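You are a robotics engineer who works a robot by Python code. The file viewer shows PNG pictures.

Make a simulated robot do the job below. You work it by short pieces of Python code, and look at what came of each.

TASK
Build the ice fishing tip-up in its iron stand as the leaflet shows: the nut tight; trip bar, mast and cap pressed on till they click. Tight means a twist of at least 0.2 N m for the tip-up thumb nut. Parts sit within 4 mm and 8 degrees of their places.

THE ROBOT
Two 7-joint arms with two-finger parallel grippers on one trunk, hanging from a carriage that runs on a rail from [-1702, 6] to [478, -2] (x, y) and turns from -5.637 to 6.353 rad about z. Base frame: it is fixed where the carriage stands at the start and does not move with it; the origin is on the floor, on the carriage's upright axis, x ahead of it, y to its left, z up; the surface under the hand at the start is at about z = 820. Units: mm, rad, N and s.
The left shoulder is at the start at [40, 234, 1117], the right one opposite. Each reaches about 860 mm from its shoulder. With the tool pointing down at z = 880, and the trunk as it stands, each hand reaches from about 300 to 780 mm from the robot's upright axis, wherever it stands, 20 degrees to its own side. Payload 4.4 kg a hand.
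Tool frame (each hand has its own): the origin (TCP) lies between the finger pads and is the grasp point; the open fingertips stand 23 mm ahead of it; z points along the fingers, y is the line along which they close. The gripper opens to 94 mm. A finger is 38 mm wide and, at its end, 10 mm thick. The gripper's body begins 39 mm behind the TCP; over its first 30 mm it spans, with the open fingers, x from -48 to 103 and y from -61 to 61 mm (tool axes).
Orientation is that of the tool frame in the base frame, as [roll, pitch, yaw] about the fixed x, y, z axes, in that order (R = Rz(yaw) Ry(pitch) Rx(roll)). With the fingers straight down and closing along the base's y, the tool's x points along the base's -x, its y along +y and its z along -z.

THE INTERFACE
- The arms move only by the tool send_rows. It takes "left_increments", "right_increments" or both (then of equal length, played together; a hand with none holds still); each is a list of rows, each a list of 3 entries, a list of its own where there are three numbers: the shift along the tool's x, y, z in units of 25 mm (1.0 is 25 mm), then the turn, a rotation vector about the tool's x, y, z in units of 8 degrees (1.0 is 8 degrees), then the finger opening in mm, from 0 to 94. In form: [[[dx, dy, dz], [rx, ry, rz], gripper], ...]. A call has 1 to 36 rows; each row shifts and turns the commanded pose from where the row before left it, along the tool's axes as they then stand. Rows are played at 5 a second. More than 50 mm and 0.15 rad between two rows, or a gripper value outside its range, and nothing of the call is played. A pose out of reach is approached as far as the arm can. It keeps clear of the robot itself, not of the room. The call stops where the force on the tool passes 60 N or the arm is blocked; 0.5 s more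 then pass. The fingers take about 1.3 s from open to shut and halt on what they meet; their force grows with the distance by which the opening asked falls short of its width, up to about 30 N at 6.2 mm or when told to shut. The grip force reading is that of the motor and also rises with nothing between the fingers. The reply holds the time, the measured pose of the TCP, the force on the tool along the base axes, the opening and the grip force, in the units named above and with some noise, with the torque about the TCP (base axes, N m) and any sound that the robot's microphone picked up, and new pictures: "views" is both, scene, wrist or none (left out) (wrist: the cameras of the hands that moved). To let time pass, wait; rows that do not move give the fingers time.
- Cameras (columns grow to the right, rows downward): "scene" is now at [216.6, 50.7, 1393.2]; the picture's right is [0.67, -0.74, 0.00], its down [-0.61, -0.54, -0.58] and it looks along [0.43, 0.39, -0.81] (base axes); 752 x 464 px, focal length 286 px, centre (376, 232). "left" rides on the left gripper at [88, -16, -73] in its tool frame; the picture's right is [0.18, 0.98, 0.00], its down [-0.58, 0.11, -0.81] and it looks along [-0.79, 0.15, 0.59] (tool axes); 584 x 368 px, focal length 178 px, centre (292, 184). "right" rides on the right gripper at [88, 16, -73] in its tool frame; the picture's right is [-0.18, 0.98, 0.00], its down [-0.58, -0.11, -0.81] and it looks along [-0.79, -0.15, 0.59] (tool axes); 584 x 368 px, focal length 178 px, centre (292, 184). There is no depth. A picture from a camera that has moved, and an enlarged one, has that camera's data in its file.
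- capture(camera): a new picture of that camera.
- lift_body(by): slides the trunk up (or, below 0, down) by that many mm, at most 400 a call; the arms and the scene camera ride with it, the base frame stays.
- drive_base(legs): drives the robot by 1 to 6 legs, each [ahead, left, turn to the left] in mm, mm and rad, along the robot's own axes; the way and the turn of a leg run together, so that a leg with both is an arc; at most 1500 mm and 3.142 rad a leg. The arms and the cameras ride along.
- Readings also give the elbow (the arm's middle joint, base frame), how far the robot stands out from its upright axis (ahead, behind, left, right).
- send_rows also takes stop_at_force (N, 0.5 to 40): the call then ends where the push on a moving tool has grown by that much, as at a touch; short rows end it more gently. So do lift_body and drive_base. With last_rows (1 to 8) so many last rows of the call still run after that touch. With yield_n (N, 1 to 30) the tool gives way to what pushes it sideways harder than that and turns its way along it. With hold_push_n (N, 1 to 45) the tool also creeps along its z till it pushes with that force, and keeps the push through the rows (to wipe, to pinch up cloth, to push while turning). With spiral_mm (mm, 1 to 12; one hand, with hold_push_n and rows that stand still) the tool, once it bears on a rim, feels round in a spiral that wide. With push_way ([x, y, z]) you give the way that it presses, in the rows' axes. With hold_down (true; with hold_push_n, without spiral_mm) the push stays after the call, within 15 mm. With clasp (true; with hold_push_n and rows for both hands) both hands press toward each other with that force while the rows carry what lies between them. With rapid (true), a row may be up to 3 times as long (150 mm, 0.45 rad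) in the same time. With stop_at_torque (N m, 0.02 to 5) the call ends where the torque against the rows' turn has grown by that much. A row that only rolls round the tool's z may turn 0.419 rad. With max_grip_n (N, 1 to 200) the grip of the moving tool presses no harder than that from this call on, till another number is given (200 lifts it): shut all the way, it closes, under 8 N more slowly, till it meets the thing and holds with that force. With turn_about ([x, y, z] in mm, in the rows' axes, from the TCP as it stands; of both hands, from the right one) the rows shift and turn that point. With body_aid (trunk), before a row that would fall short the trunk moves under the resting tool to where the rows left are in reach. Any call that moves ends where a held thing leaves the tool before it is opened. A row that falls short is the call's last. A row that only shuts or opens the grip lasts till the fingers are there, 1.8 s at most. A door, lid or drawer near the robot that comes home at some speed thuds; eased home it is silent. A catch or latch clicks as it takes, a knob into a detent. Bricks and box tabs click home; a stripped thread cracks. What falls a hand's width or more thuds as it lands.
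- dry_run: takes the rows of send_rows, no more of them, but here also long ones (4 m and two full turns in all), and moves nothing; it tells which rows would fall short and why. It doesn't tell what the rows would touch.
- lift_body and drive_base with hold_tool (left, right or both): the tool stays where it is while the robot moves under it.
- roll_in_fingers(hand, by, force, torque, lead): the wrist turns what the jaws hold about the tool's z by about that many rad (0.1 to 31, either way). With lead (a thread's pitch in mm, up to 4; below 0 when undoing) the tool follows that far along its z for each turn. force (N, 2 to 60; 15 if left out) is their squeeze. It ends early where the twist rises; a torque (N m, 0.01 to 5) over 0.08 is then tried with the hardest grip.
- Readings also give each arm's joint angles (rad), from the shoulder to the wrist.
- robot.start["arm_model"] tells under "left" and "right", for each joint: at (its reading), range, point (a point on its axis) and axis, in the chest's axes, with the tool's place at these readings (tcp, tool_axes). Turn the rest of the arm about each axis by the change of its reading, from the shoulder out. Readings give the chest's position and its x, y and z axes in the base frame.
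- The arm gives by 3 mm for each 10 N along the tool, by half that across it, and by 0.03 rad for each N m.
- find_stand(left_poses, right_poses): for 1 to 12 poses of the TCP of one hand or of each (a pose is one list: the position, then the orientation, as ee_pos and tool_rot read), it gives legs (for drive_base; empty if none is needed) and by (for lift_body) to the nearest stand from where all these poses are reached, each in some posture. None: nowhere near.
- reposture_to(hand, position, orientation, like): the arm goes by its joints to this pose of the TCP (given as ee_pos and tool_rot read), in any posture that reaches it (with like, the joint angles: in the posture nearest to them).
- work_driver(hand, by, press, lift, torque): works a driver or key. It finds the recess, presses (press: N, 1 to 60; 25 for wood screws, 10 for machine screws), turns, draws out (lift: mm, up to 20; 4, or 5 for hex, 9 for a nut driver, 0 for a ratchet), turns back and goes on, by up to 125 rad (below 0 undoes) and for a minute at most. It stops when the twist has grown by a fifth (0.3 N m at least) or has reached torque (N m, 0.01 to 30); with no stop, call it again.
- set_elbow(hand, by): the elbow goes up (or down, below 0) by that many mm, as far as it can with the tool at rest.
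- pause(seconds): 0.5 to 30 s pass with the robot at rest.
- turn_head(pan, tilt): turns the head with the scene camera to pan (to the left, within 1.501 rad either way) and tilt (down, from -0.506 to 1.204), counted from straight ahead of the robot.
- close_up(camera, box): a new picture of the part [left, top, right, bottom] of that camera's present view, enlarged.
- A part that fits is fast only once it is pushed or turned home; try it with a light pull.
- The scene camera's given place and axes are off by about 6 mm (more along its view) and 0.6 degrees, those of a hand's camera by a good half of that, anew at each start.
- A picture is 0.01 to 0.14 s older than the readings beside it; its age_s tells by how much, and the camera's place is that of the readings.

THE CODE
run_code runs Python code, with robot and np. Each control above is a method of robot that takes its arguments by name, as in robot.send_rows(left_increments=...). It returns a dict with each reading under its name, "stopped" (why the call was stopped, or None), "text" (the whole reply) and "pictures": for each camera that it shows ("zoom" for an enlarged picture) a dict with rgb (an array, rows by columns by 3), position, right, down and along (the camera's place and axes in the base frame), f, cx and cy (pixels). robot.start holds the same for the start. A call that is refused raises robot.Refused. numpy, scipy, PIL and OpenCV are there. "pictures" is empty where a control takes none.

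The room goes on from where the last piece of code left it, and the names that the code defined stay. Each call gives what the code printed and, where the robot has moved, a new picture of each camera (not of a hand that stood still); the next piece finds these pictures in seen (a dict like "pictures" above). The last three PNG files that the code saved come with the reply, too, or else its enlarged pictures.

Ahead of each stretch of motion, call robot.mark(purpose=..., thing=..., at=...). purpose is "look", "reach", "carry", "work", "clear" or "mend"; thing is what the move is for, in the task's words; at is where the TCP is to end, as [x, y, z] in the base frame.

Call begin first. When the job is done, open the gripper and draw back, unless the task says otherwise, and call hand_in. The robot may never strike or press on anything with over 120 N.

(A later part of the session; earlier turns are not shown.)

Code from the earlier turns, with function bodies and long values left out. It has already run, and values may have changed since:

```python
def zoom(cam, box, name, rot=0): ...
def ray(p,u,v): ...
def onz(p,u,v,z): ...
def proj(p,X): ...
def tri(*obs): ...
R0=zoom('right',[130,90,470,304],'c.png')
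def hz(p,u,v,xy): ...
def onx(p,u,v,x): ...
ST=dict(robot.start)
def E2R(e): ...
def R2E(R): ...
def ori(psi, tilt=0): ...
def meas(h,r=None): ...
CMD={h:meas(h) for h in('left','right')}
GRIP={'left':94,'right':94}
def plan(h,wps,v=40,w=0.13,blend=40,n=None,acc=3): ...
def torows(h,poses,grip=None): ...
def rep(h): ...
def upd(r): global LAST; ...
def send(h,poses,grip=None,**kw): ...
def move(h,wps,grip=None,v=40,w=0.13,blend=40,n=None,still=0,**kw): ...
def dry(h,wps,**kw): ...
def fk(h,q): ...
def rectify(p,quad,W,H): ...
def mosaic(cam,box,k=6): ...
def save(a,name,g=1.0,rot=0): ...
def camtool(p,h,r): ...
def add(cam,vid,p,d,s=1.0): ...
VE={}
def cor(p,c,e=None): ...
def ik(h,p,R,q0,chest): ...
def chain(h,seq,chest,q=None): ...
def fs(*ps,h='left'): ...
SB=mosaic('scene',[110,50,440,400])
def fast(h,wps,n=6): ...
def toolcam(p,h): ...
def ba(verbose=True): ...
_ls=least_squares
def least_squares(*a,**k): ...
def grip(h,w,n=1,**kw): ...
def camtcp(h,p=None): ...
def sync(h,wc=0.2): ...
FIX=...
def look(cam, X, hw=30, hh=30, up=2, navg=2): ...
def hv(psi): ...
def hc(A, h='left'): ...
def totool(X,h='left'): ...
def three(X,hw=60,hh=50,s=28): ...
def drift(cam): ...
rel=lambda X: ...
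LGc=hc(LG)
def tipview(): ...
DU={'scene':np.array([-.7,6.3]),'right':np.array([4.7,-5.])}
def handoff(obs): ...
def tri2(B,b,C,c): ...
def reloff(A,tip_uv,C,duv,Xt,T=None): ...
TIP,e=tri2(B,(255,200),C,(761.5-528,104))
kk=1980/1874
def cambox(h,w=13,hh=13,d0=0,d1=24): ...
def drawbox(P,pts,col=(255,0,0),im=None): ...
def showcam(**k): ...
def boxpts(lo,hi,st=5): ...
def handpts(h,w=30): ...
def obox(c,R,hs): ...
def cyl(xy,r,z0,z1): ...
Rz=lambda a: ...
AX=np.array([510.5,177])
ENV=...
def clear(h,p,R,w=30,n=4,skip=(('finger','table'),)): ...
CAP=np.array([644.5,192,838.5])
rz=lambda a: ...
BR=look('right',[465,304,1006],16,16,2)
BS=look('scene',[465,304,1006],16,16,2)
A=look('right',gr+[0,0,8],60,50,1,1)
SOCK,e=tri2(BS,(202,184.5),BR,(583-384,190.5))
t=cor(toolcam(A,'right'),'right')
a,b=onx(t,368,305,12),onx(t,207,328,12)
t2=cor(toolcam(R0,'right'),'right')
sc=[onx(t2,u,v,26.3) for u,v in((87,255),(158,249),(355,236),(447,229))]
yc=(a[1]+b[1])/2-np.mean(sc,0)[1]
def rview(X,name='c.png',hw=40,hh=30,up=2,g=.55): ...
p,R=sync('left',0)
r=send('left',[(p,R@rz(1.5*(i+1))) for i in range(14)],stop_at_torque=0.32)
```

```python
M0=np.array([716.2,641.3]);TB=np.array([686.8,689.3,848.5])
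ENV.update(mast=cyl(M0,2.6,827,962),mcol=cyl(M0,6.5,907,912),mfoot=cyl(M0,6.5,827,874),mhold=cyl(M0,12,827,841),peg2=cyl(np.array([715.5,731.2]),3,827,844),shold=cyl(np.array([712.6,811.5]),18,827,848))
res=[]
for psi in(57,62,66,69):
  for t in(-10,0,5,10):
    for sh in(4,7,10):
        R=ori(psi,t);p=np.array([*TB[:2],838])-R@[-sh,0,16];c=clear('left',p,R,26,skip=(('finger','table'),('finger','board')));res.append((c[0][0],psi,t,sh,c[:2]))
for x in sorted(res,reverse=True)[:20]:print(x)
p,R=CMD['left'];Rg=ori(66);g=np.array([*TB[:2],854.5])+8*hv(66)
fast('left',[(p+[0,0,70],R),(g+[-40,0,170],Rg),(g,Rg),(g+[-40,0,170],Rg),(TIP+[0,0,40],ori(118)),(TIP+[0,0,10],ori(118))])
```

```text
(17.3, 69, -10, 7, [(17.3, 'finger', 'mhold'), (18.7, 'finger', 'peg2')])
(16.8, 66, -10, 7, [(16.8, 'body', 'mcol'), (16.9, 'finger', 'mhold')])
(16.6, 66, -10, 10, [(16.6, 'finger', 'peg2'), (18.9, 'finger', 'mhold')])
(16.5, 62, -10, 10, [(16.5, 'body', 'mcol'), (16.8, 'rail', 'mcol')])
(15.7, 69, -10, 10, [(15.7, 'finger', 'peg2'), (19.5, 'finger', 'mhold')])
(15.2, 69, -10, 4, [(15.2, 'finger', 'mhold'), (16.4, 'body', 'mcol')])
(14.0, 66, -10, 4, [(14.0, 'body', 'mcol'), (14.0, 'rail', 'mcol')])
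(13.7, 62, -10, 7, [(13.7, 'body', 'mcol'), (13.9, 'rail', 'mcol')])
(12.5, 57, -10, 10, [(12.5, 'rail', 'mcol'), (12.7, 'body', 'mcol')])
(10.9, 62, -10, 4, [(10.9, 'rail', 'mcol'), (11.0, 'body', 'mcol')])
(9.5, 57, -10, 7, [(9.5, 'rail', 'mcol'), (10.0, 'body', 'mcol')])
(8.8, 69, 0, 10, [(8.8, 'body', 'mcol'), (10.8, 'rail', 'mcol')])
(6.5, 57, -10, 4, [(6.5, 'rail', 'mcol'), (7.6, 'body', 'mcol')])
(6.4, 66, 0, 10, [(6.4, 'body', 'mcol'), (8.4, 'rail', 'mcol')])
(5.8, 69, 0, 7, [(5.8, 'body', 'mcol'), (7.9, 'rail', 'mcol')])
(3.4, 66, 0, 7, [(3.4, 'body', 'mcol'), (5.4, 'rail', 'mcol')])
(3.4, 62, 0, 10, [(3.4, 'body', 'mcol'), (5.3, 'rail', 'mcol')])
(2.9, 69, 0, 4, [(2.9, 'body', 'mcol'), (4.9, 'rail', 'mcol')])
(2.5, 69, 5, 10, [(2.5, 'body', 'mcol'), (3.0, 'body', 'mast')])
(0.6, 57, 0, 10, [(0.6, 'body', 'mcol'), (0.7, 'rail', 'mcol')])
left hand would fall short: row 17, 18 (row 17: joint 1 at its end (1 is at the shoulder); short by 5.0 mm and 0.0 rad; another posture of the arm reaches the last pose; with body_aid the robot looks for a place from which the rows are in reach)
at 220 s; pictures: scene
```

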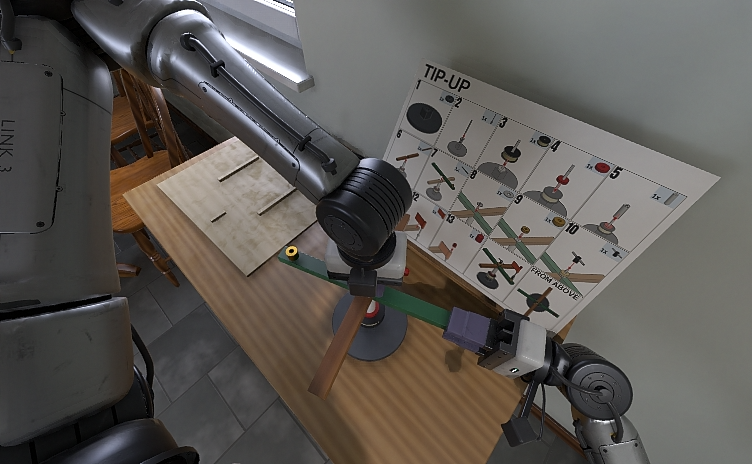

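```python
res=[]
for psi in(48,52,57):
  for t in(50,55,60,65):
        R=ori(psi,t);p=np.array([*TB[:2],830])-R@[-19,0,24]+2*hv(psi);c=clear('left',p,R,26,skip=(('finger','table'),('finger','board')));res.append((c[0][0],psi,t,c[:2]))
for x in sorted(res,reverse=True)[:6]:print(x)
CH=np.array([168.6,0,1116.5]);Rg=ori(51,60);g=np.array([*TB[:2],830])-Rg@[-19,0,24]+2*hv(51);print(g)
p,R=CMD['left'];pre=g-45*hv(51)+[0,0,150]
q0,e=ik('left',p+[0,0,80],R,np.array(ST['left_joint angles']),CH)
q1,e=ik('left',pre,Rg,np.array([-.6,2.1,0,1.6,-1.8,.7,.7]),CH);print(q0,q1,e)
for s in np.linspace(0,1,9):
    t,Q,pts=fk('left',q0+(q1-q0)*s);print((t+CH).round(),(pts[3]+CH).round(),clear('left',t+CH,Q,40,1))
Rc=ori(310,70)@rz(-12);pc=np.array([*CAP[:2],827])-Rc@[-19,0,24]
seq=[('trip',g,Rg),('up',pre,Rg),('place',TIP+[0,10,45],ori(283,60)),('place',TIP+[0,10,15],ori(283,60)),('mast',[710,641,870],ori(360,60)),('place',SOCK+[0,0,70],ori(260,60)),('place',SOCK+[0,0,70],ori(230,60)),('flag',[715,390,860],ori(345,60)),('place',SOCK+[0,0,160],ori(260,60)),('cap',pc,Rc),('place',SOCK+[0,0,140],ori(260,70))]
chain('left',seq,CH,q1)
```

```text
(9.7, 52, 65, [(9.7, 'box', 'board'), (12.8, 'finger', 'mhold')])
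(9.7, 48, 65, [(9.7, 'box', 'board'), (14.0, 'finger', 'mhold')])
(9.3, 48, 60, [(9.3, 'rail', 'mcol'), (11.3, 'rail', 'mast')])
(8.8, 57, 65, [(8.8, 'rail', 'mast'), (9.7, 'box', 'board')])
(6.6, 52, 60, [(6.6, 'rail', 'mcol'), (7.4, 'rail', 'mast')])
(3.4, 48, 55, [(3.4, 'rail', 'mcol'), (5.2, 'rail', 'mast')])
[680.957  682.0845 858.4545]
[-0.64    2.3858  1.0109  2.3209  2.1387 -1.2881 -1.2303] [-0.3199  1.6506  0.1765  1.8665 -2.6079  1.1732  1.5276] 0.012094097367205413
[ 512.  178. 1100.] [ 395.  472. 1340.] [(41.7, 'finger', 'tube')]
[ 626.  196. 1131.] [ 375.  499. 1325.] [(100.6, 'finger', 'brown')]
[ 692.  222. 1190.] [ 354.  523. 1308.] [(88.4, 'finger', 'leaf')]
[ 708.  243. 1228.] [ 333.  545. 1286.] [(87.3, 'finger', 'leaf')]
[ 700.  269. 1213.] [ 314.  564. 1262.] [(84.9, 'finger', 'leaf')]
[ 692.  319. 1150.] [ 295.  580. 1235.] [(59.2, 'finger', 'leaf')]
[ 690.  410. 1071.] [ 278.  593. 1206.] [(57.3, 'finger', 'leaf')]
[ 681.  531. 1017.] [ 262.  602. 1174.] [(83.2, 'finger', 'mast')]
[ 653.  647. 1008.] [ 249.  607. 1140.] [(34.9, 'finger', 'mast')]
trip       [-1.05  1.98  0.25  1.56 -2.81  0.83  2.22] err 0.1 max 0.1 elbow [ 360.  574. 1169.]
up         [-0.29  1.97 -0.14  1.87 -2.55  0.98  1.88] err 0.0 max 0.0 elbow [ 280.  581. 1244.]
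place      [-0.26  2.43 -0.    2.46 -2.31 -0.51  0.8 ] err 7.3 max 8.3 elbow [ 312.  478. 1383.]
place      [-0.37  2.52 -0.05  2.46 -2.1  -0.57  0.51] err 8.9 max 8.9 elbow [ 347.  455. 1387.]
mast       [-0.92  1.98  0.04  1.44 -1.48 -0.33  0.33] err 0.0 max 0.0 elbow [ 346.  578. 1181.]
place      [-0.14  2.52 -0.42  2.28 -2.78 -1.14  0.72] err 0.0 max 0.0 elbow [ 280.  464. 1405.]
place      [-0.35  2.52 -0.24  2.16 -2.81 -1.38  0.53] err 55.3 max 55.3 elbow [ 340.  460. 1387.]
flag       [-1.    2.38  0.03  1.93 -0.76 -0.69 -0.27] err 0.0 max 0.0 elbow [ 455.  491. 1237.]
place      [ 0.09  2.52 -0.35  2.2  -2.81 -1.3   1.02] err 0.0 max 0.0 elbow [ 211.  463. 1415.]
cap        [-1.1   2.52  0.15  2.14 -1.19 -0.83 -0.1 ] err 16.4 max 16.4 elbow [ 496.  450. 1227.]
place      [-0.02  2.52 -0.42  2.22 -2.68 -1.36  0.83] err 0.0 max 0.0 elbow [ 243.  464. 1412.]
at 220 s; pictures: none, as the robot has not moved
```

```python
Rg=ori(50,62);g=np.array([*TB[:2],830])-Rg@[-19,0,24]+2*hv(50);print(g)
pre=g-22*hv(50)+[0,0,30]
wps=[(p+[0,0,85],R),([570,430,1095],ori(45,35)),(g-55*hv(50)+[0,0,110],Rg),(pre,Rg)]
fast('left',wps+[(g,Rg),(g-40*hv(50)+[0,0,150],Rg),([520,450,1110],ori(165,62)),(TIP+[0,14,40],ori(282,62)),(TIP+[0,14,10],ori(282,62))],4)
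def pathclear(h,wps,w=30,skip=(('finger','table'),('finger','board')),**k):
    o=[(clear(h,a,b,w,1,skip)[0],i) for i,(a,b) in enumerate(plan(h,wps,**k))];print(len(o),sorted(o)[:5])
ENV['sock']=cyl(SOCK+[1.5,0,0],10,990,1006)
pathclear('left',wps+[(g,Rg)],36,blend=25)
```

```text
[680.1981 681.4321 858.0433]
every row is in reach
22 [((5.0, 'finger', 'tube'), 0), ((5.0, 'finger', 'tube'), 1), ((8.4, 'finger', 'mhold'), 21), ((11.0, 'finger', 'mhold'), 20), ((15.7, 'finger', 'mfoot'), 19)]
at 220 s; pictures: scene
```

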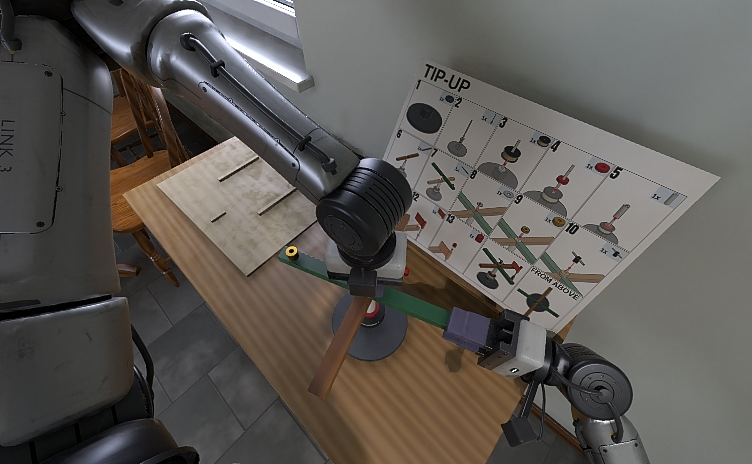

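```python
robot.mark(purpose='clear',thing='thumb nut',at=wps[0][0].tolist())
r=grip('left',38)
robot.mark(purpose='reach',thing='trip bar',at=g.tolist())
r=move('left',wps,blend=25,grip=lambda i,n:38 if i<7 else 28)
sync('left')
A=look('left',TB,70,60,1,1);save(A,'a.png',.7);print(proj(hc(A),TB))
B=look('scene',TIP-[0,0,20],22,22,2);save(B,'b.png',.6);print(proj(B,TIP)+DU['scene'])
C=rview(TIP-[0,0,80],hw=100,hh=45,up=1)
```

```text
left t 220.7 pos [ 511.5  179.3 1020.6] err [-0.2  1.5  0.3] rot err [-0.08 -0.07 -0.17] F [-0.5, 0.1, -0.4] M [0.01, 0.0, -0.03] w 38.2 gf 0.1 q [-0.77  2.42  0.9   2.41  1.91 -1.12 -1.12] stop None {'left_mean force': [0.34, 0.02, 0.09], 'right_mean force': [-0.55, 0.45, 0.39], "left joints allow a turn about the tool's z of": [1.92, -4.189]}
left t 225.3 pos [665.  667.1 887.2] err [-1.1  2.5 -0.8] rot err [ 0.08  0.2  -0.06] F [1.2, -1.0, 0.6] M [-0.01, 0.0, -0.04] w 28.5 gf 0.0 q [-0.92  1.84  0.31  1.7   0.29 -0.94 -1.11] stop None {"left joints allow a turn about the tool's z of": [2.967, -4.189]}
sync read [-1.1  2.5 -0.8] [ 0.08  0.2  -0.06] cam [-0.5  2.  -0.4] [ 0.09  0.25 -0.23]
[420.2163 360.2481]
[266.7686 201.1734]
W 1200
at 225 s; pictures: scene, left, a.png, b.png, c.png
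```

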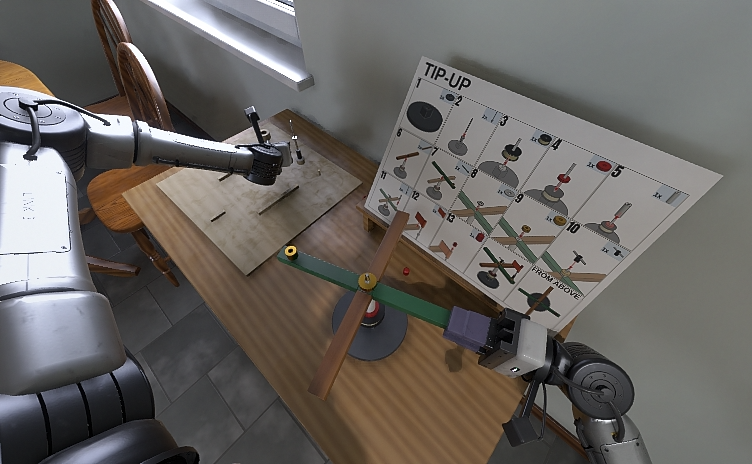

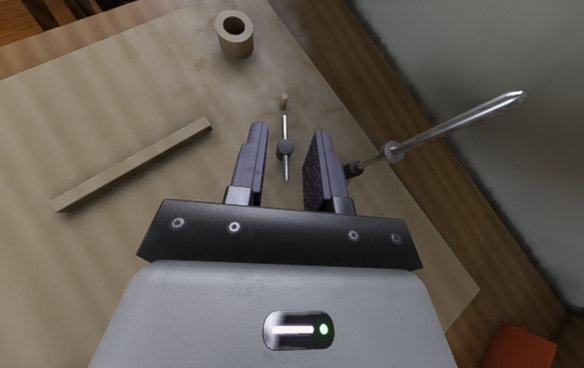

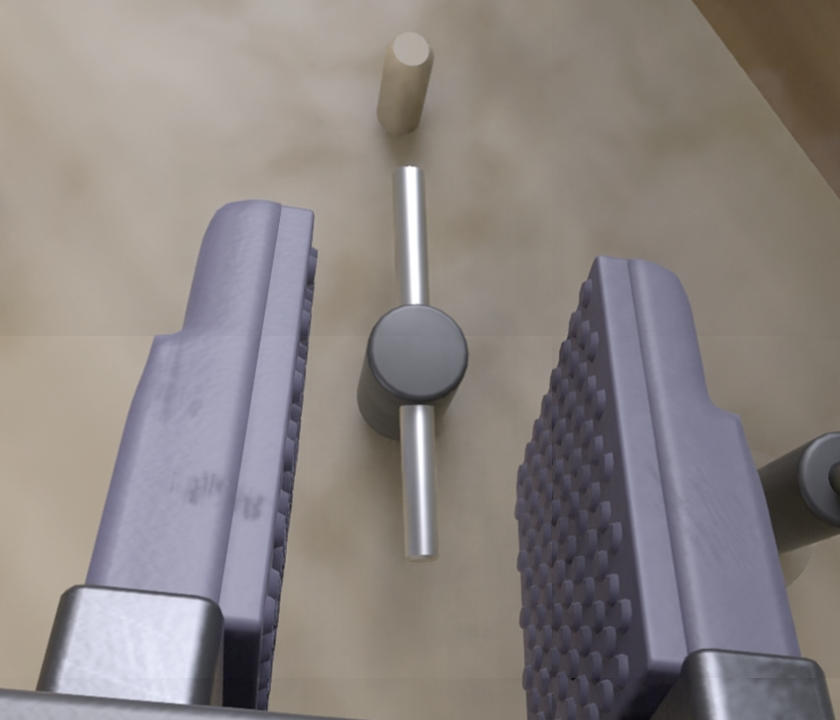

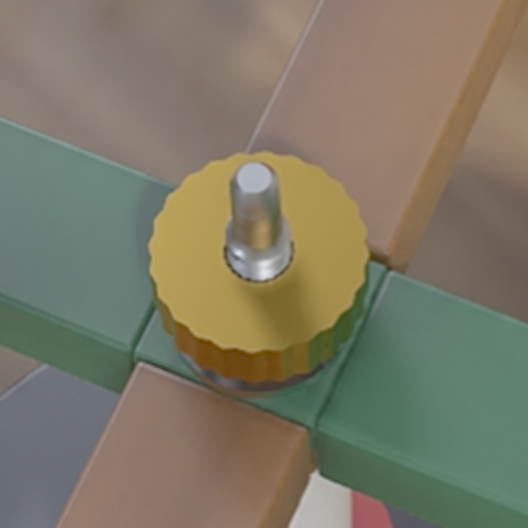

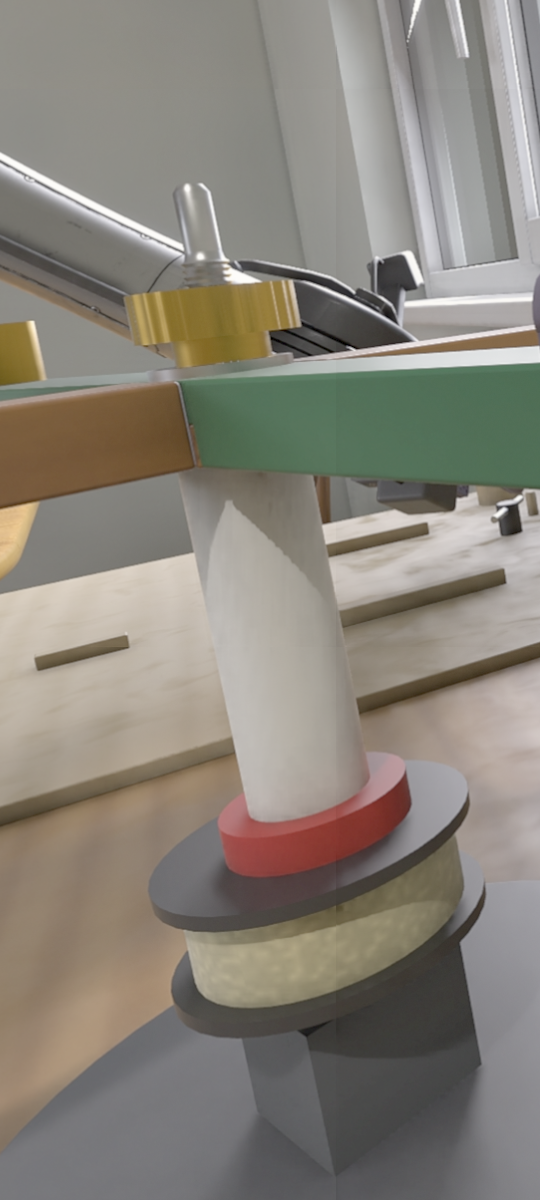

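```python
sync('right',0);Cc=hc(C,'right');unrot=lambda C,x,y:(C['rgb'].shape[1]-y,x)
q=[onz(Cc,*unrot(C,x,y),835) for x,y in((258,1112),(334,1177),(482,1064))];print(q,np.degrees(np.arctan2(*(q[2]-q[1])[[1,0]])),np.degrees(np.arctan2(*(q[0]-q[1])[[1,0]])))
T2,e=tri((B,255+.7,179-6.3),(Cc,*unrot(C,191.5,184)));print('tip',T2,e,TIP)
FIX['right']={k:v for k,v in Cc.items() if k!='rgb'};DU['right']=np.zeros(2)
c=hc(A);X=onz(c,418,353,848.7);a,b=onz(c,409,168,844.5),onz(c,421,558,844.5);azr=np.degrees(np.arctan2(*(a-b)[[1,0]]));print(X,azr)
LM=mosaic('left',[335,80,535,190]);LMc=hc(LM)
g=np.array([*X[:2],830])-Rg@[-19,0,24]+1*hv(50)
r=move('left',[(g+[0,0,16],Rg),(g,Rg)],v=14,blend=7)
r=grip('left',0,2);sync('left',0)
A=look('left',X,70,60,1,1);save(A,'a.png',.6);print(proj(hc(A),X));save(LM,'b.png',.7)
```

```text
sync read [-0.3  0.3  0.3] [-0.42  0.08  0.12] cam [-0.9  1.3  0.6] [-0.39  0.09  0.16]
[array([490.5983, 188.047 , 835.    ]), array([500.9453, 157.9931, 835.    ]), array([531.6308, 168.4473, 835.    ])] 18.813441188340292 108.99770132300121
tip [ 510.9488  180.3051 1025.907 ] [0.3, 0.3] [ 509.5625  177.3479 1025.6245]
[687.0939 690.3352 848.7   ] 56.72134128942997
left t 226.7 pos [678.7 680.5 859.4] err [-1.1 -1.2  1.4] rot err [-0.26 -0.12 -0.12] F [-0.4, 0.3, -0.7] M [0.01, 0.03, 0.02] w 28.5 gf 0.0 q [-1.06  1.97  0.27  1.57  0.26 -0.85 -0.89] stop None {"left joints allow a turn about the tool's z of": [2.967, -4.014]}
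left t 227.7 pos [678.6 680.5 859.3] err [-1.2 -1.2  1.3] rot err [-0.34 -0.13  0.24] F [0.4, -0.1, 0.3] M [0.02, 0.01, 0.01] w 13.7 gf 30.5 q [-1.06  1.97  0.27  1.57  0.27 -0.86 -0.89] stop None {'left_mean force': [-0.02, -0.06, -0.05], 'right_mean force': [-0.28, 1.0, -0.23], "left joints allow a turn about the tool's z of": [2.967, -4.014]}
sync read [-1.2 -1.2  1.3] [-0.34 -0.13  0.24] cam [-1.3 -1.7  0.6] [-0.19 -0.04  0.31]
[418.5634 363.0538]
at 228 s; pictures: scene, left, a.png, b.png
```

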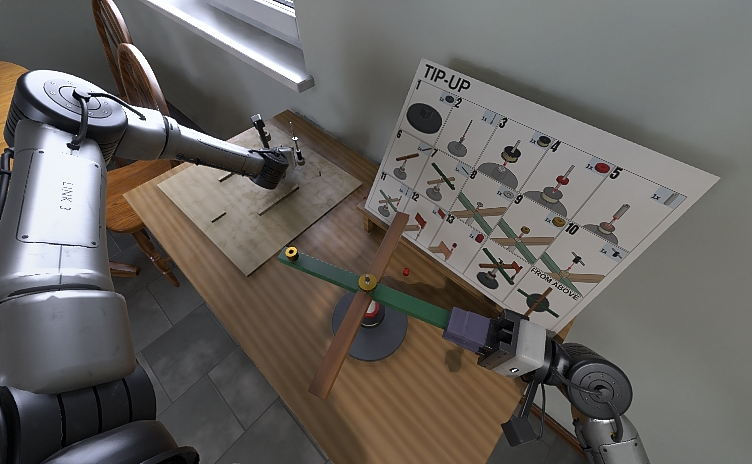

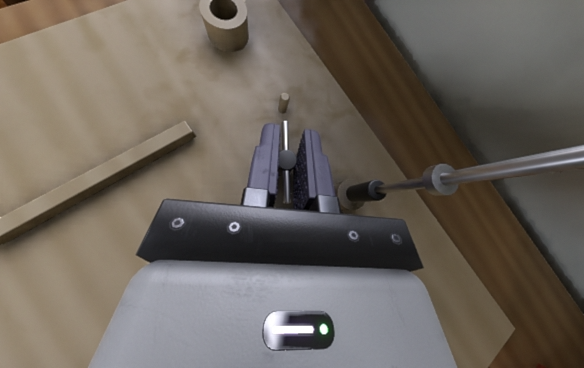

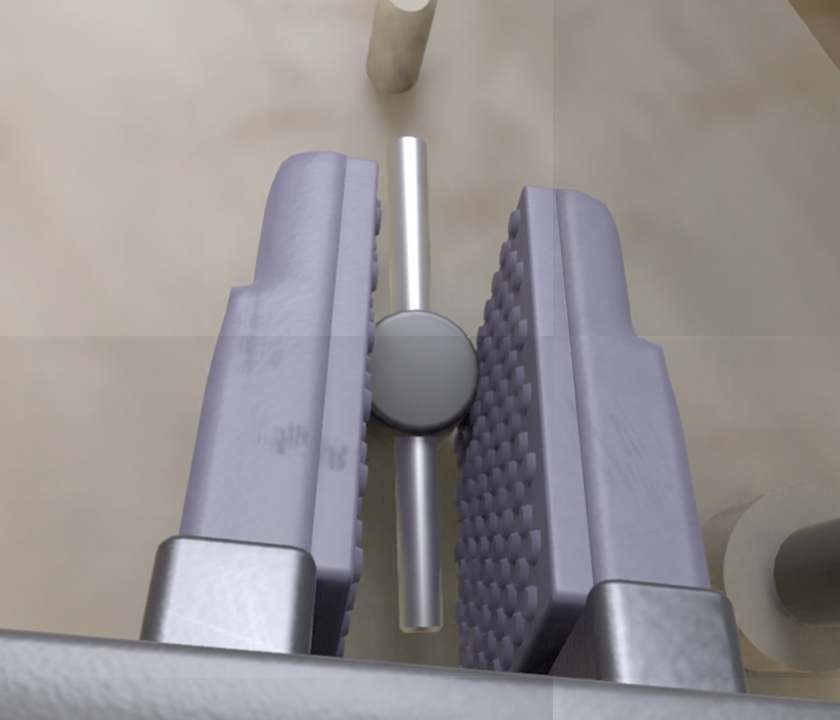

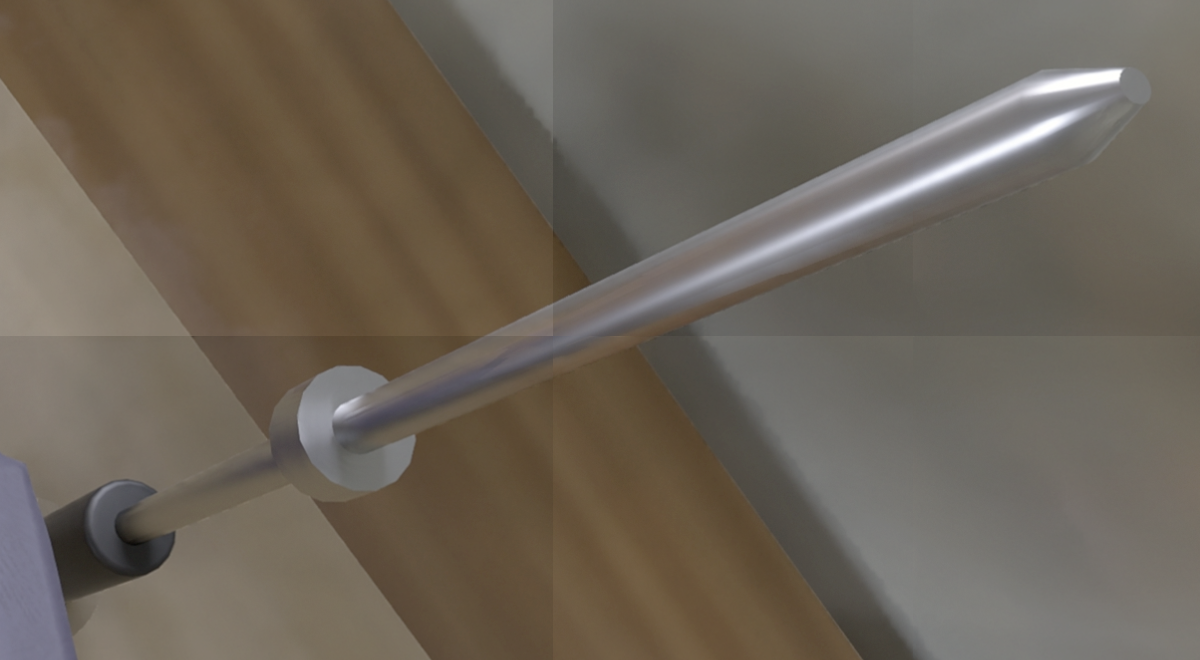

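```python
TIP=T2;c=hc(A);X=onz(c,418,371.5,848.7);a,b=onz(c,406,139,844.5),onz(c,420.5,629,844.5);azr=np.degrees(np.arctan2(*(a-b)[[1,0]]))
top_t=totool(X);bot_t=totool(X-[0,0,22]);p,R=CMD['left'];print(top_t,azr)
print('mast',tri((LMc,1134,86),(cor(SB,'scene',VE['s1']),1025*kk,409*kk)),tri((LMc,355,428),(cor(SB,'scene',VE['s1']),1049*kk,501*kk)),tri((LMc,133,524),(LGc,999,268)))
Rp=Rz(289-azr)@R;tp=TIP+[1.3,0,6]-Rp@bot_t
robot.mark(purpose='carry',thing='trip bar',at=tp.tolist())
wps=[(p+[0,0,30]-5*hv(50),R),(p-60*hv(50)+[0,0,150],ori(62,62)),([540,450,1120],ori(165,62)),(tp+[0,30,30],ori(272,62)),(tp,Rp)];fast('left',wps);pathclear('left',wps,14,blend=20,w=.145) if False else None
o=[(clear('left',a,b,14,1,(('finger','table'),('finger','board')))[0],i) for i,(a,b) in enumerate(plan('left',wps,blend=20,w=.145))];print(len(o),sorted(o)[:6])
assert sorted(o)[0][0][0]>-7 and all(x[0][0]>5 or x[0][2]=='tube' for x in o)
r=move('left',wps,blend=20,w=.145)
sync('left')
def three(X,hw=60,hh=50,s=28):
    A=look('left',X,hw,hh,1,1);B=look('scene',X,s,s,2);C=look('right',X,s,s,2)
    save(A,'a.png',.6);cr=np.rot90(C['rgb']);save(np.hstack([B['rgb'],cr]),'b.png',.6);return A,B,C
def rproj(C,X): u,v=proj(C,X);return np.array([v,C['rgb'].shape[1]-u])
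A,B,C=three(TIP+[0,0,6],s=30)
print(proj(hc(A),CMD['left'][0]+CMD['left'][1]@top_t),proj(B,TIP)+DU['scene'],rproj(C,TIP))
```

```text
[-3.3138  0.0906 15.599 ] 57.05032001271556
mast (array([716.1241, 641.1372, 962.6331]), [1.2, 1.2]) (array([716.3121, 641.4832, 912.8243]), [0.8, 0.8]) (array([716.1689, 641.8466, 874.3025]), [0.5, 0.5])
left hand would fall short: row 19 (row 19: joint 2, 6 at its end (1 is at the shoulder); short by 39.0 mm and 0.314 rad; another posture of the arm reaches the last pose; with body_aid the robot looks for a place from which the rows are in reach)
34 [((1.1, 'finger', 'tube'), 33), ((7.1, 'finger', 'tube'), 32), ((11.1, 'rail', 'mcol'), 0), ((19.0, 'rail', 'mast'), 1), ((20.9, 'finger', 'tube'), 31), ((26.5, 'finger', 'mcol'), 2)]
left t 231.8 pos [ 539.7  448.3 1115.1] err [ 29.9 256.1  50.9] rot err [  -0.02   -0.17 -116.07] F [-0.1, -0.9, -0.4] M [-0.01, -0.03, -0.01] w 13.7 gf 30.3 q [-0.56  2.56  0.07  1.7   2.39 -2.01 -0.07] stop None {'left hand out of reach, approached as far as the arm can': 'row 19 (row 19: joint 2, 6 at its end (1 is at the shoulder); short by 11.0 mm and 0.087 rad)', "left joints allow a turn about the tool's z of": [2.793, -2.967]}
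sync read [ 29.9 256.1  50.9] [  -0.02   -0.17 -116.07] cam [ 30.4 254.3  50.5] [   0.01   -0.21 -116.08]
[1719.9954   71.5004] [364.5721 393.3409] [367.8887 429.0936]
at 232 s; pictures: scene, left, a.png, b.png
```

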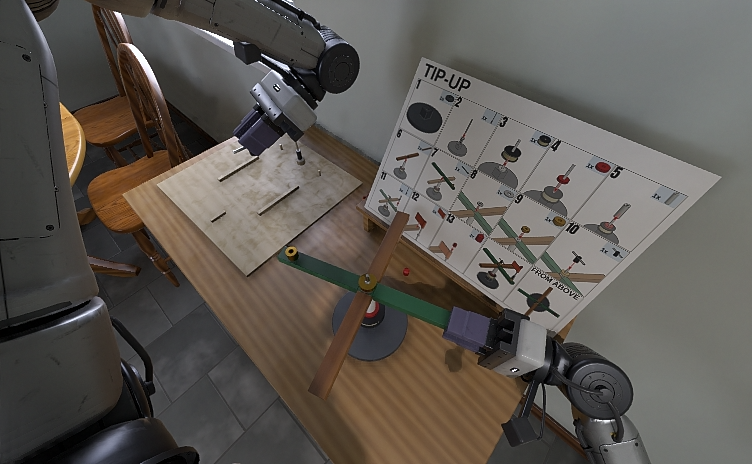

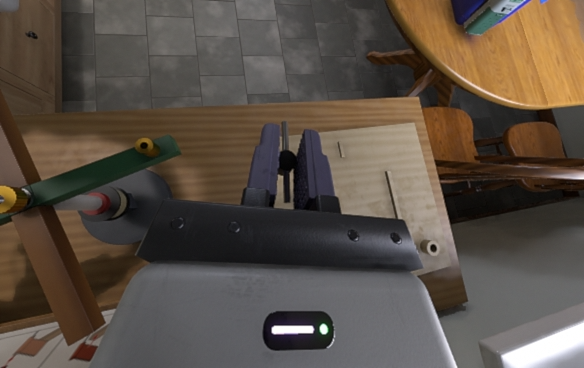

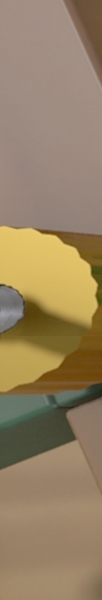

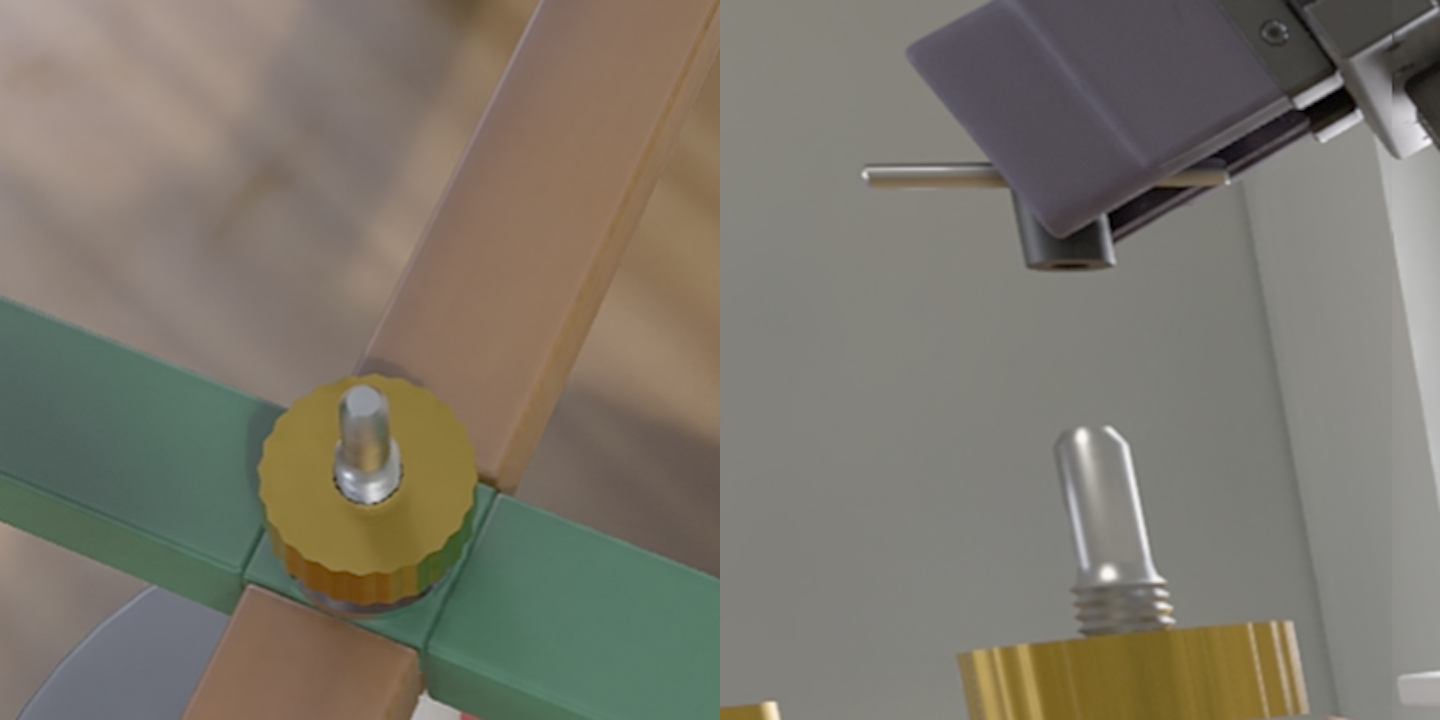

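```python
def move(h,wps,grip=None,v=40,w=0.13,blend=40,n=None,still=0,**kw):
    ps=plan(h,wps,v,w,blend,n)
    chk=ps if len(ps)<=36 else [ps[int(round(i))] for i in np.linspace(0,len(ps)-1,36)]
    t=robot.dry_run(**{h+'_increments':torows(h,chk)})['text']
    if 'every row is in reach' not in t: raise RuntimeError(t)
    return send(h,ps+[ps[-1]]*still,grip,**kw)
CMD['left']=meas('left');sync('left',0)
robot.mark(purpose='carry',thing='trip bar',at=tp.tolist())
r=move('left',[(tp+[0,35,35],ori(268,62)),(tp+[0,0,3],Rp)],blend=20,w=.145)
sync('left',0)
A,B,C=three(TIP+[0,0,6],s=30)
print(proj(hc(A),CMD['left'][0]+CMD['left'][1]@top_t),proj(B,TIP)+DU['scene'],rproj(C,TIP))
```

```text
sync read [0. 0. 0.] [0. 0. 0.] cam [ 0.5 -1.7 -0.4] [-0.02 -0.04 -0.01]
left t 235.7 pos [ 509.5  192.2 1064.4] err [-0.3 -0.  -2.8] rot err [0.14 0.03 0.11] F [0.8, -0.6, -0.8] M [0.0, -0.02, 0.01] w 13.7 gf 29.9 q [-0.62  1.81  0.63  2.48  2.37 -0.45  2.37] stop None {"left joints allow a turn about the tool's z of": [5.411, -1.047]}
sync read [-0.3 -0.  -2.8] [0.14 0.03 0.11] cam [-0.9 -0.3 -2.5] [ 0.08 -0.08  0.06]
[381.9954 251.5004] [364.5721 393.3409] [367.8887 429.0936]
at 236 s; pictures: scene, left, a.png, b.png
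```

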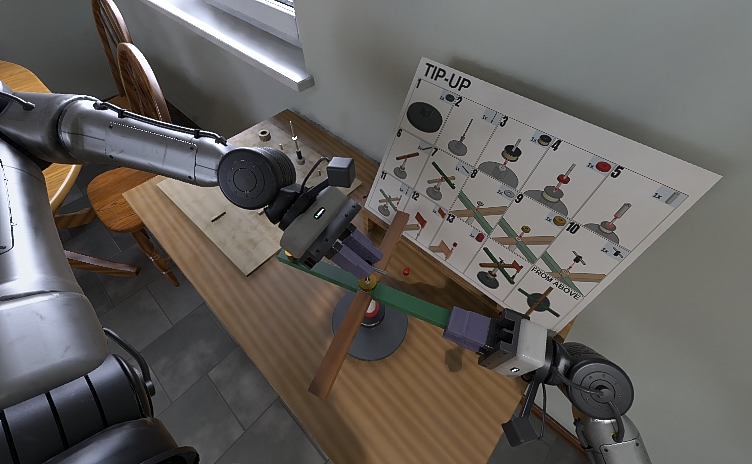

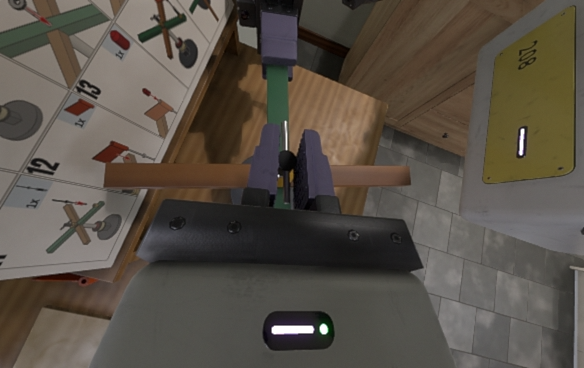

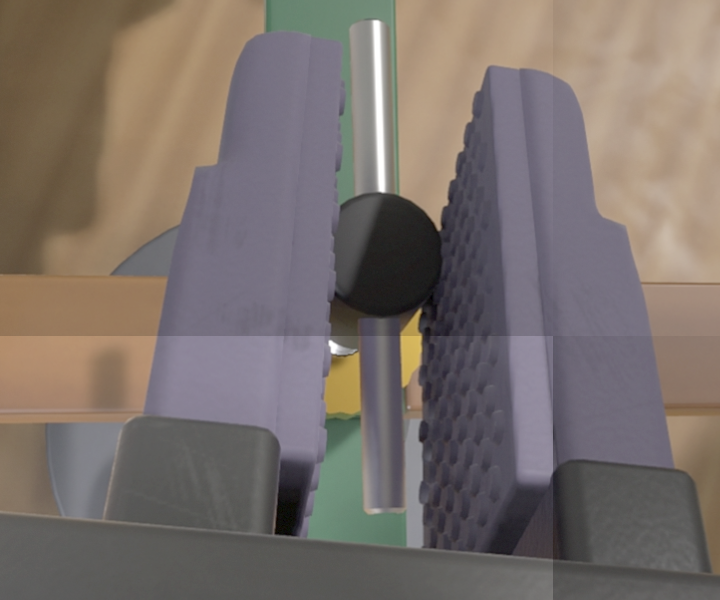

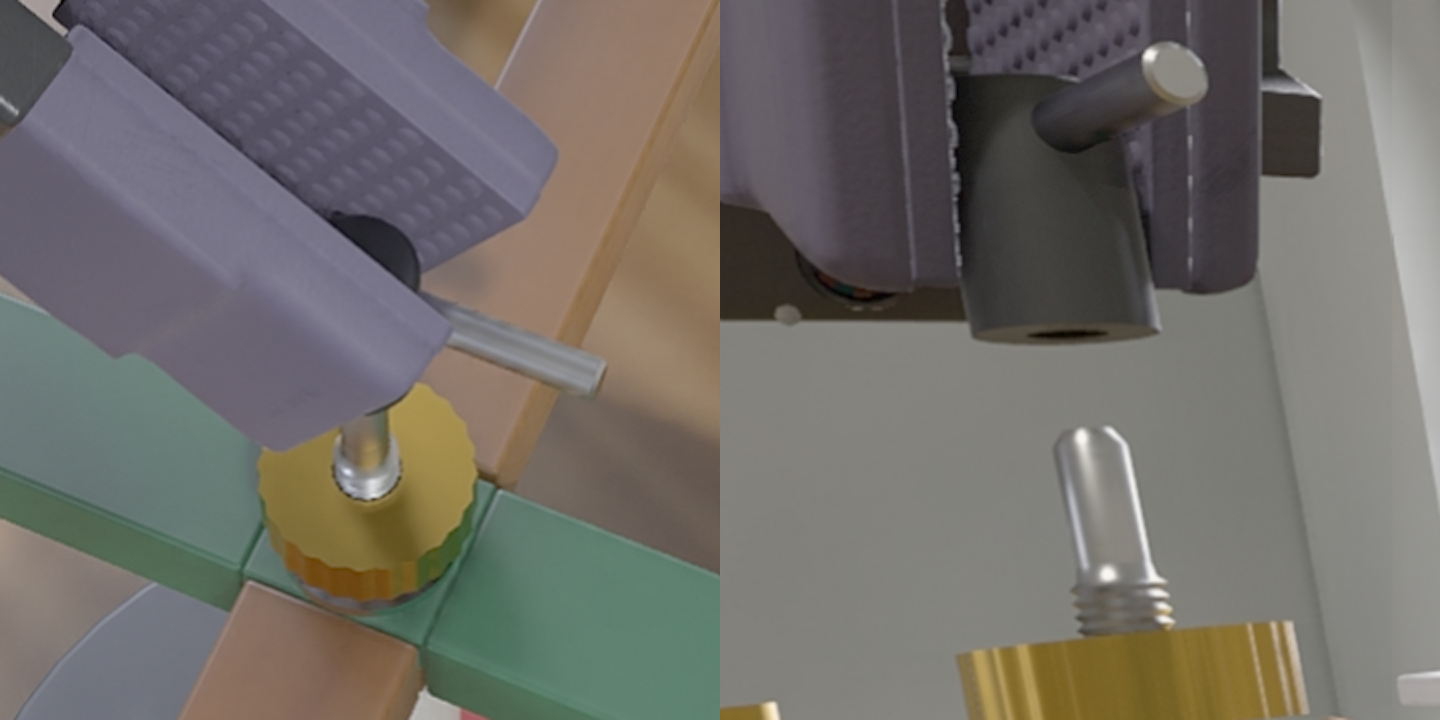

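```python
p,R=CMD['left'];c=hc(A)
def f(d):
    b=TIP+d
    return np.r_[rproj(C,b)-rproj(C,TIP)-[347-369,334-429],proj(B,b+[0,0,22])-proj(B,TIP)-[358-364,270-398.5],(proj(B,b)-proj(B,TIP)-[360-364,360-398.5])*.6,(proj(c,p+R@bot_t-d+[-.1,-.35,-19.5])-[343,338])*.5]
s=_ls(f,np.zeros(3));d=s.x;print(d,s.fun.round(1),'kin',p+R@bot_t-TIP)
a,b=onz(c,370,20,1050),onz(c,385,510,1050);a2,b2=onz(c,0,411,990),onz(c,720,407,990);print('rod',np.degrees(np.arctan2(*(a-b)[[1,0]])),'brown',np.degrees(np.arctan2(*(a2-b2)[[1,0]])))
```

```text
[-0.014   0.3593  8.9884] [ 2.3 -1.7 -1.3  2.1  0.2  1.3 -0.6 -4.1] kin [ 0.7134 -0.1304  6.3501]
rod -70.84594452310665 brown 18.65913959353924
at 236 s; pictures: none, as the robot has not moved
```

```python
p1=p+[0,-.3,-1];p2=p1+[0,-.2,-24];z_tip_tcp=p[2]-d[2]
robot.mark(purpose='carry',thing='trip bar',at=(p1-[0,0,20]).tolist())
r=send('left',[(p1,R)]+[(p1+(p2-p1)*s,R) for s in np.linspace(0,1,11)[1:]],stop_at_force=5)
sync('left',0);print('depth',z_tip_tcp-CMD['left'][0][2])
C=rview(TIP-[0,0,5],hw=30)
```

```text
left t 238.7 pos [ 508.9  190.4 1045.3] err [-0.3 -1.2  5.7] rot err [-0.18 -0.07  0.06] F [0.6, -0.3, 0.7] M [-0.12, -0.04, -0.04] w 13.7 gf 29.9 q [-0.68  1.81  0.61  2.49  2.36 -0.41  2.31] stop stopped in row 11 (left hand): the force on the tool changed by as much as was asked; the commanded pose now lies on the row's line, as far along as the tool got {"left joints allow a turn about the tool's z of": [5.411, -1.047], 'heard': 'snap', 'stopped in row 11 (left hand)': "the force on the tool changed by as much as was asked; the commanded pose now lies on the row's line, as far along as the tool got"}
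sync read [0. 0. 0.] [0. 0. 0.] cam [-0.1 -0.3 -0.6] [-0.15  0.01  0.02]
depth 10.594814138402398
W 720
at 239 s; pictures: scene, left, c.png
```

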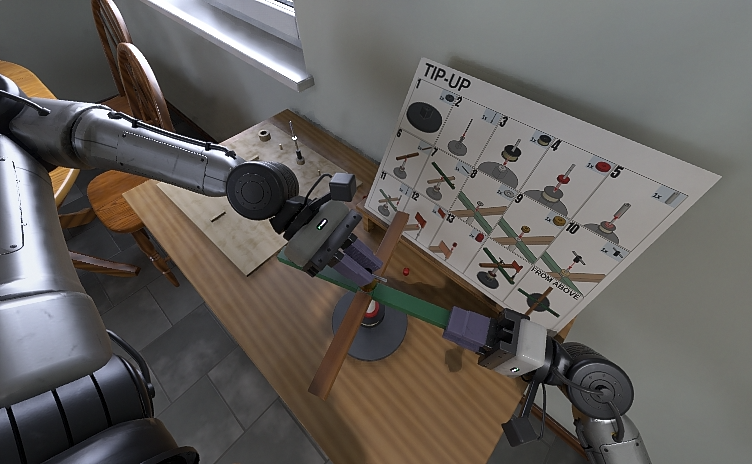

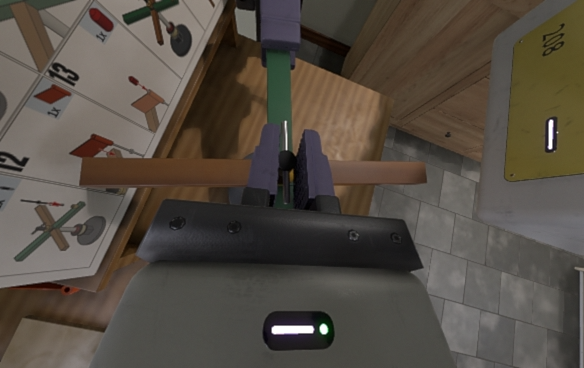

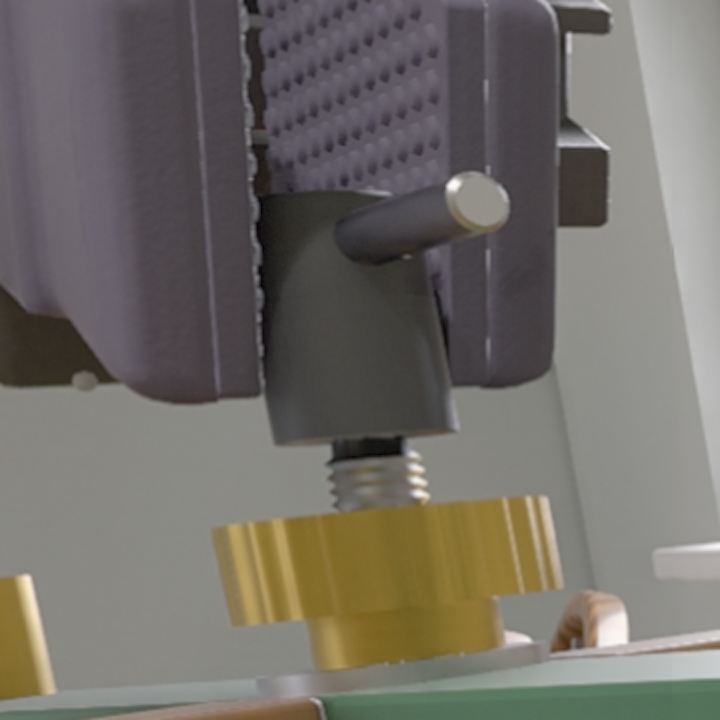

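```python
p,R=CMD['left']
robot.mark(purpose='work',thing='trip bar',at=(p+[0,0,2]).tolist())
r=send('left',[(p+[0,0,z],R) for z in(.7,1.4,2,2,2,2)])
C=rview(TIP-[0,0,5],hw=30)
```

```text
left t 239.9 pos [ 508.3  190.9 1045.7] err [-0.6  0.7 -1.3] rot err [ 0.29  0.07 -0.18] F [0.7, 0.3, -5.7] M [0.01, -0.03, -0.01] w 13.7 gf 29.9 q [-0.67  1.82  0.61  2.49  2.35 -0.41  2.32] stop None {'left_mean force': [0.39, -0.13, -5.04], 'right_mean force': [0.1, -0.93, 0.73], "left joints allow a turn about the tool's z of": [5.411, -1.047]}
W 720
at 240 s; pictures: scene, c.png
```

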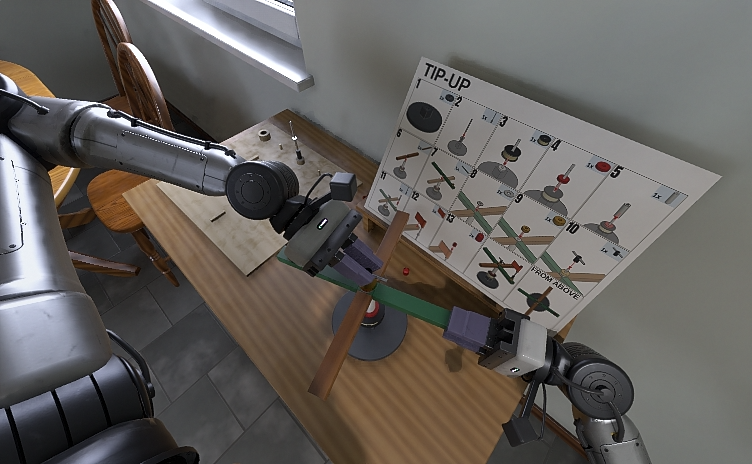

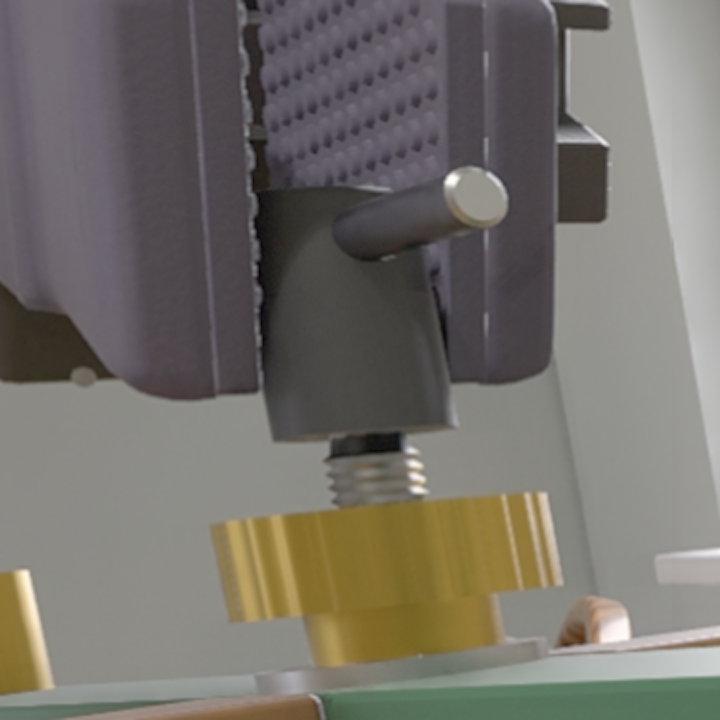

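```python
p,R=CMD['left'];p=p-[0,0,2]
ENV.pop('tube');ENV['tube']=cyl(AX,13,903,1007);ENV['trip']=obox([511.5,180,1031],Rz(109),[31,3,4]);ENV['hub']=cyl(np.array([511.5,180]),7,1007,1036)
M0=np.array([716.2,641.6])
for psi in(325,335,345):
    Rg=ori(psi,62);g=np.array([*M0,845])-Rg@[-19,0,24]+2*hv(psi);Rp=ori(255,62);tp=SOCK+[0,0,31]-10*hv(255)
    wps=[(p+[0,0,38]-25*hv(282),R),([610,480,1070],ori((282+psi)/2,62)),(g-70*hv(psi)+[0,0,70],Rg),(g-40*hv(psi)+[0,0,12],Rg)]
    print(psi,end=' ');fast('left',wps+[(g,Rg),(g+[0,0,60],Rg),(tp+[0,40,50],Rp),(tp,Rp)],4);pathclear('left',wps,30,blend=20)
```

```text
325 every row is in reach
20 [((7.6, 'finger', 'hub'), 0), ((12.6, 'finger', 'trip'), 1), ((19.2, 'finger', 'trip'), 2), ((22.5, 'finger', 'mast'), 19), ((23.7, 'finger', 'mcol'), 18)]
335 every row is in reach
19 [((7.6, 'finger', 'hub'), 0), ((13.0, 'finger', 'trip'), 1), ((19.7, 'finger', 'trip'), 2), ((22.5, 'finger', 'mast'), 18), ((23.6, 'finger', 'mcol'), 17)]
345 every row is in reach
19 [((7.6, 'finger', 'hub'), 0), ((12.8, 'finger', 'trip'), 1), ((19.5, 'finger', 'trip'), 2), ((22.4, 'finger', 'mast'), 18), ((23.6, 'finger', 'mcol'), 17)]
at 240 s; pictures: scene
```

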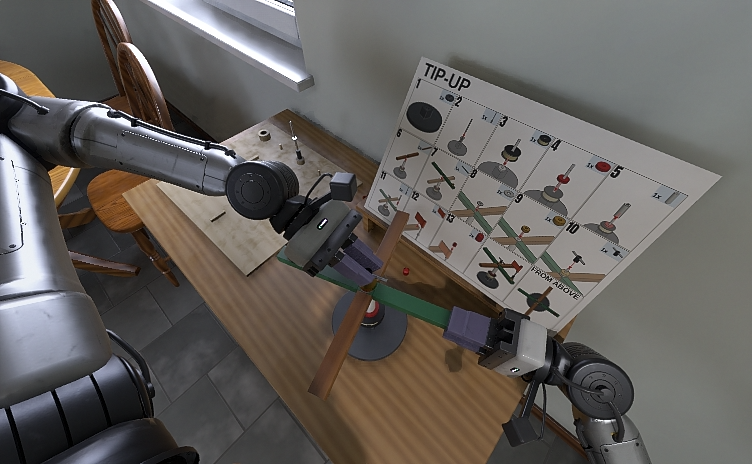

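```python
psi=330;Rg=ori(psi,62);g=np.array([*M0,845])-Rg@[-19,0,24]+2*hv(psi)
wps=[(p+[0,0,38]-25*hv(282),R),([610,480,1070],ori((282+psi)/2,62)),(g-70*hv(psi)+[0,0,70],Rg),(g-40*hv(psi)+[0,0,12],Rg)]
robot.mark(purpose='clear',thing='trip bar',at=wps[0][0].tolist())
r=send('left',[(p,R),(p,R)],lambda i,n:0 if i==0 else 32)
robot.mark(purpose='reach',thing='mast',at=g.tolist())
r=move('left',wps,blend=20)
sync('left',0)
A=look('left',[*M0,874],70,60,1,1);save(A,'a.png',.7);print(proj(hc(A),[*M0,874]))
B=look('scene',SOCK,20,20,2);C=look('right',SOCK,20,20,2);save(np.hstack([B['rgb'],np.rot90(C['rgb'])]),'b.png',.6);print(proj(B,SOCK)+DU['scene'],rproj(C,SOCK))
B3=look('scene',TIP,40,30,2);save(B3,'c.png',.6);print(proj(B3,TIP+[0,.2,10])+DU['scene'])
```

```text
left t 240.8 pos [ 509.3  191.3 1044. ] err [ 0.4  1.1 -1. ] rot err [ 0.29  0.07 -0.18] F [-0.4, 0.5, 0.3] M [-0.01, 0.02, 0.01] w 31.8 gf 0.1 q [-0.67  1.82  0.61  2.49  2.35 -0.4   2.31] stop None {"left joints allow a turn about the tool's z of": [5.411, -1.047]}
left t 245.2 pos [676.7 665.9 885.4] err [ 4.  -0.8  0.4] rot err [ 0.1  -0.18 -0.26] F [0.8, 0.4, -1.2] M [-0.01, -0.01, 0.0] w 31.8 gf 0.1 q [ 0.23  1.24 -0.17  1.1   2.29 -0.96  1.82] stop None {"left joints allow a turn about the tool's z of": [4.887, -1.222]}
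sync read [ 4.  -0.8  0.4] [ 0.1  -0.18 -0.26] cam [ 3.2 -0.5 -0.5] [-0.04 -0.36 -0.34]
[418.7152 362.5348]
[237.1192 248.2699] [237.2715 243.5965]
[481.8312 329.8074]
at 245 s; pictures: scene, left, a.png, b.png, c.png
```

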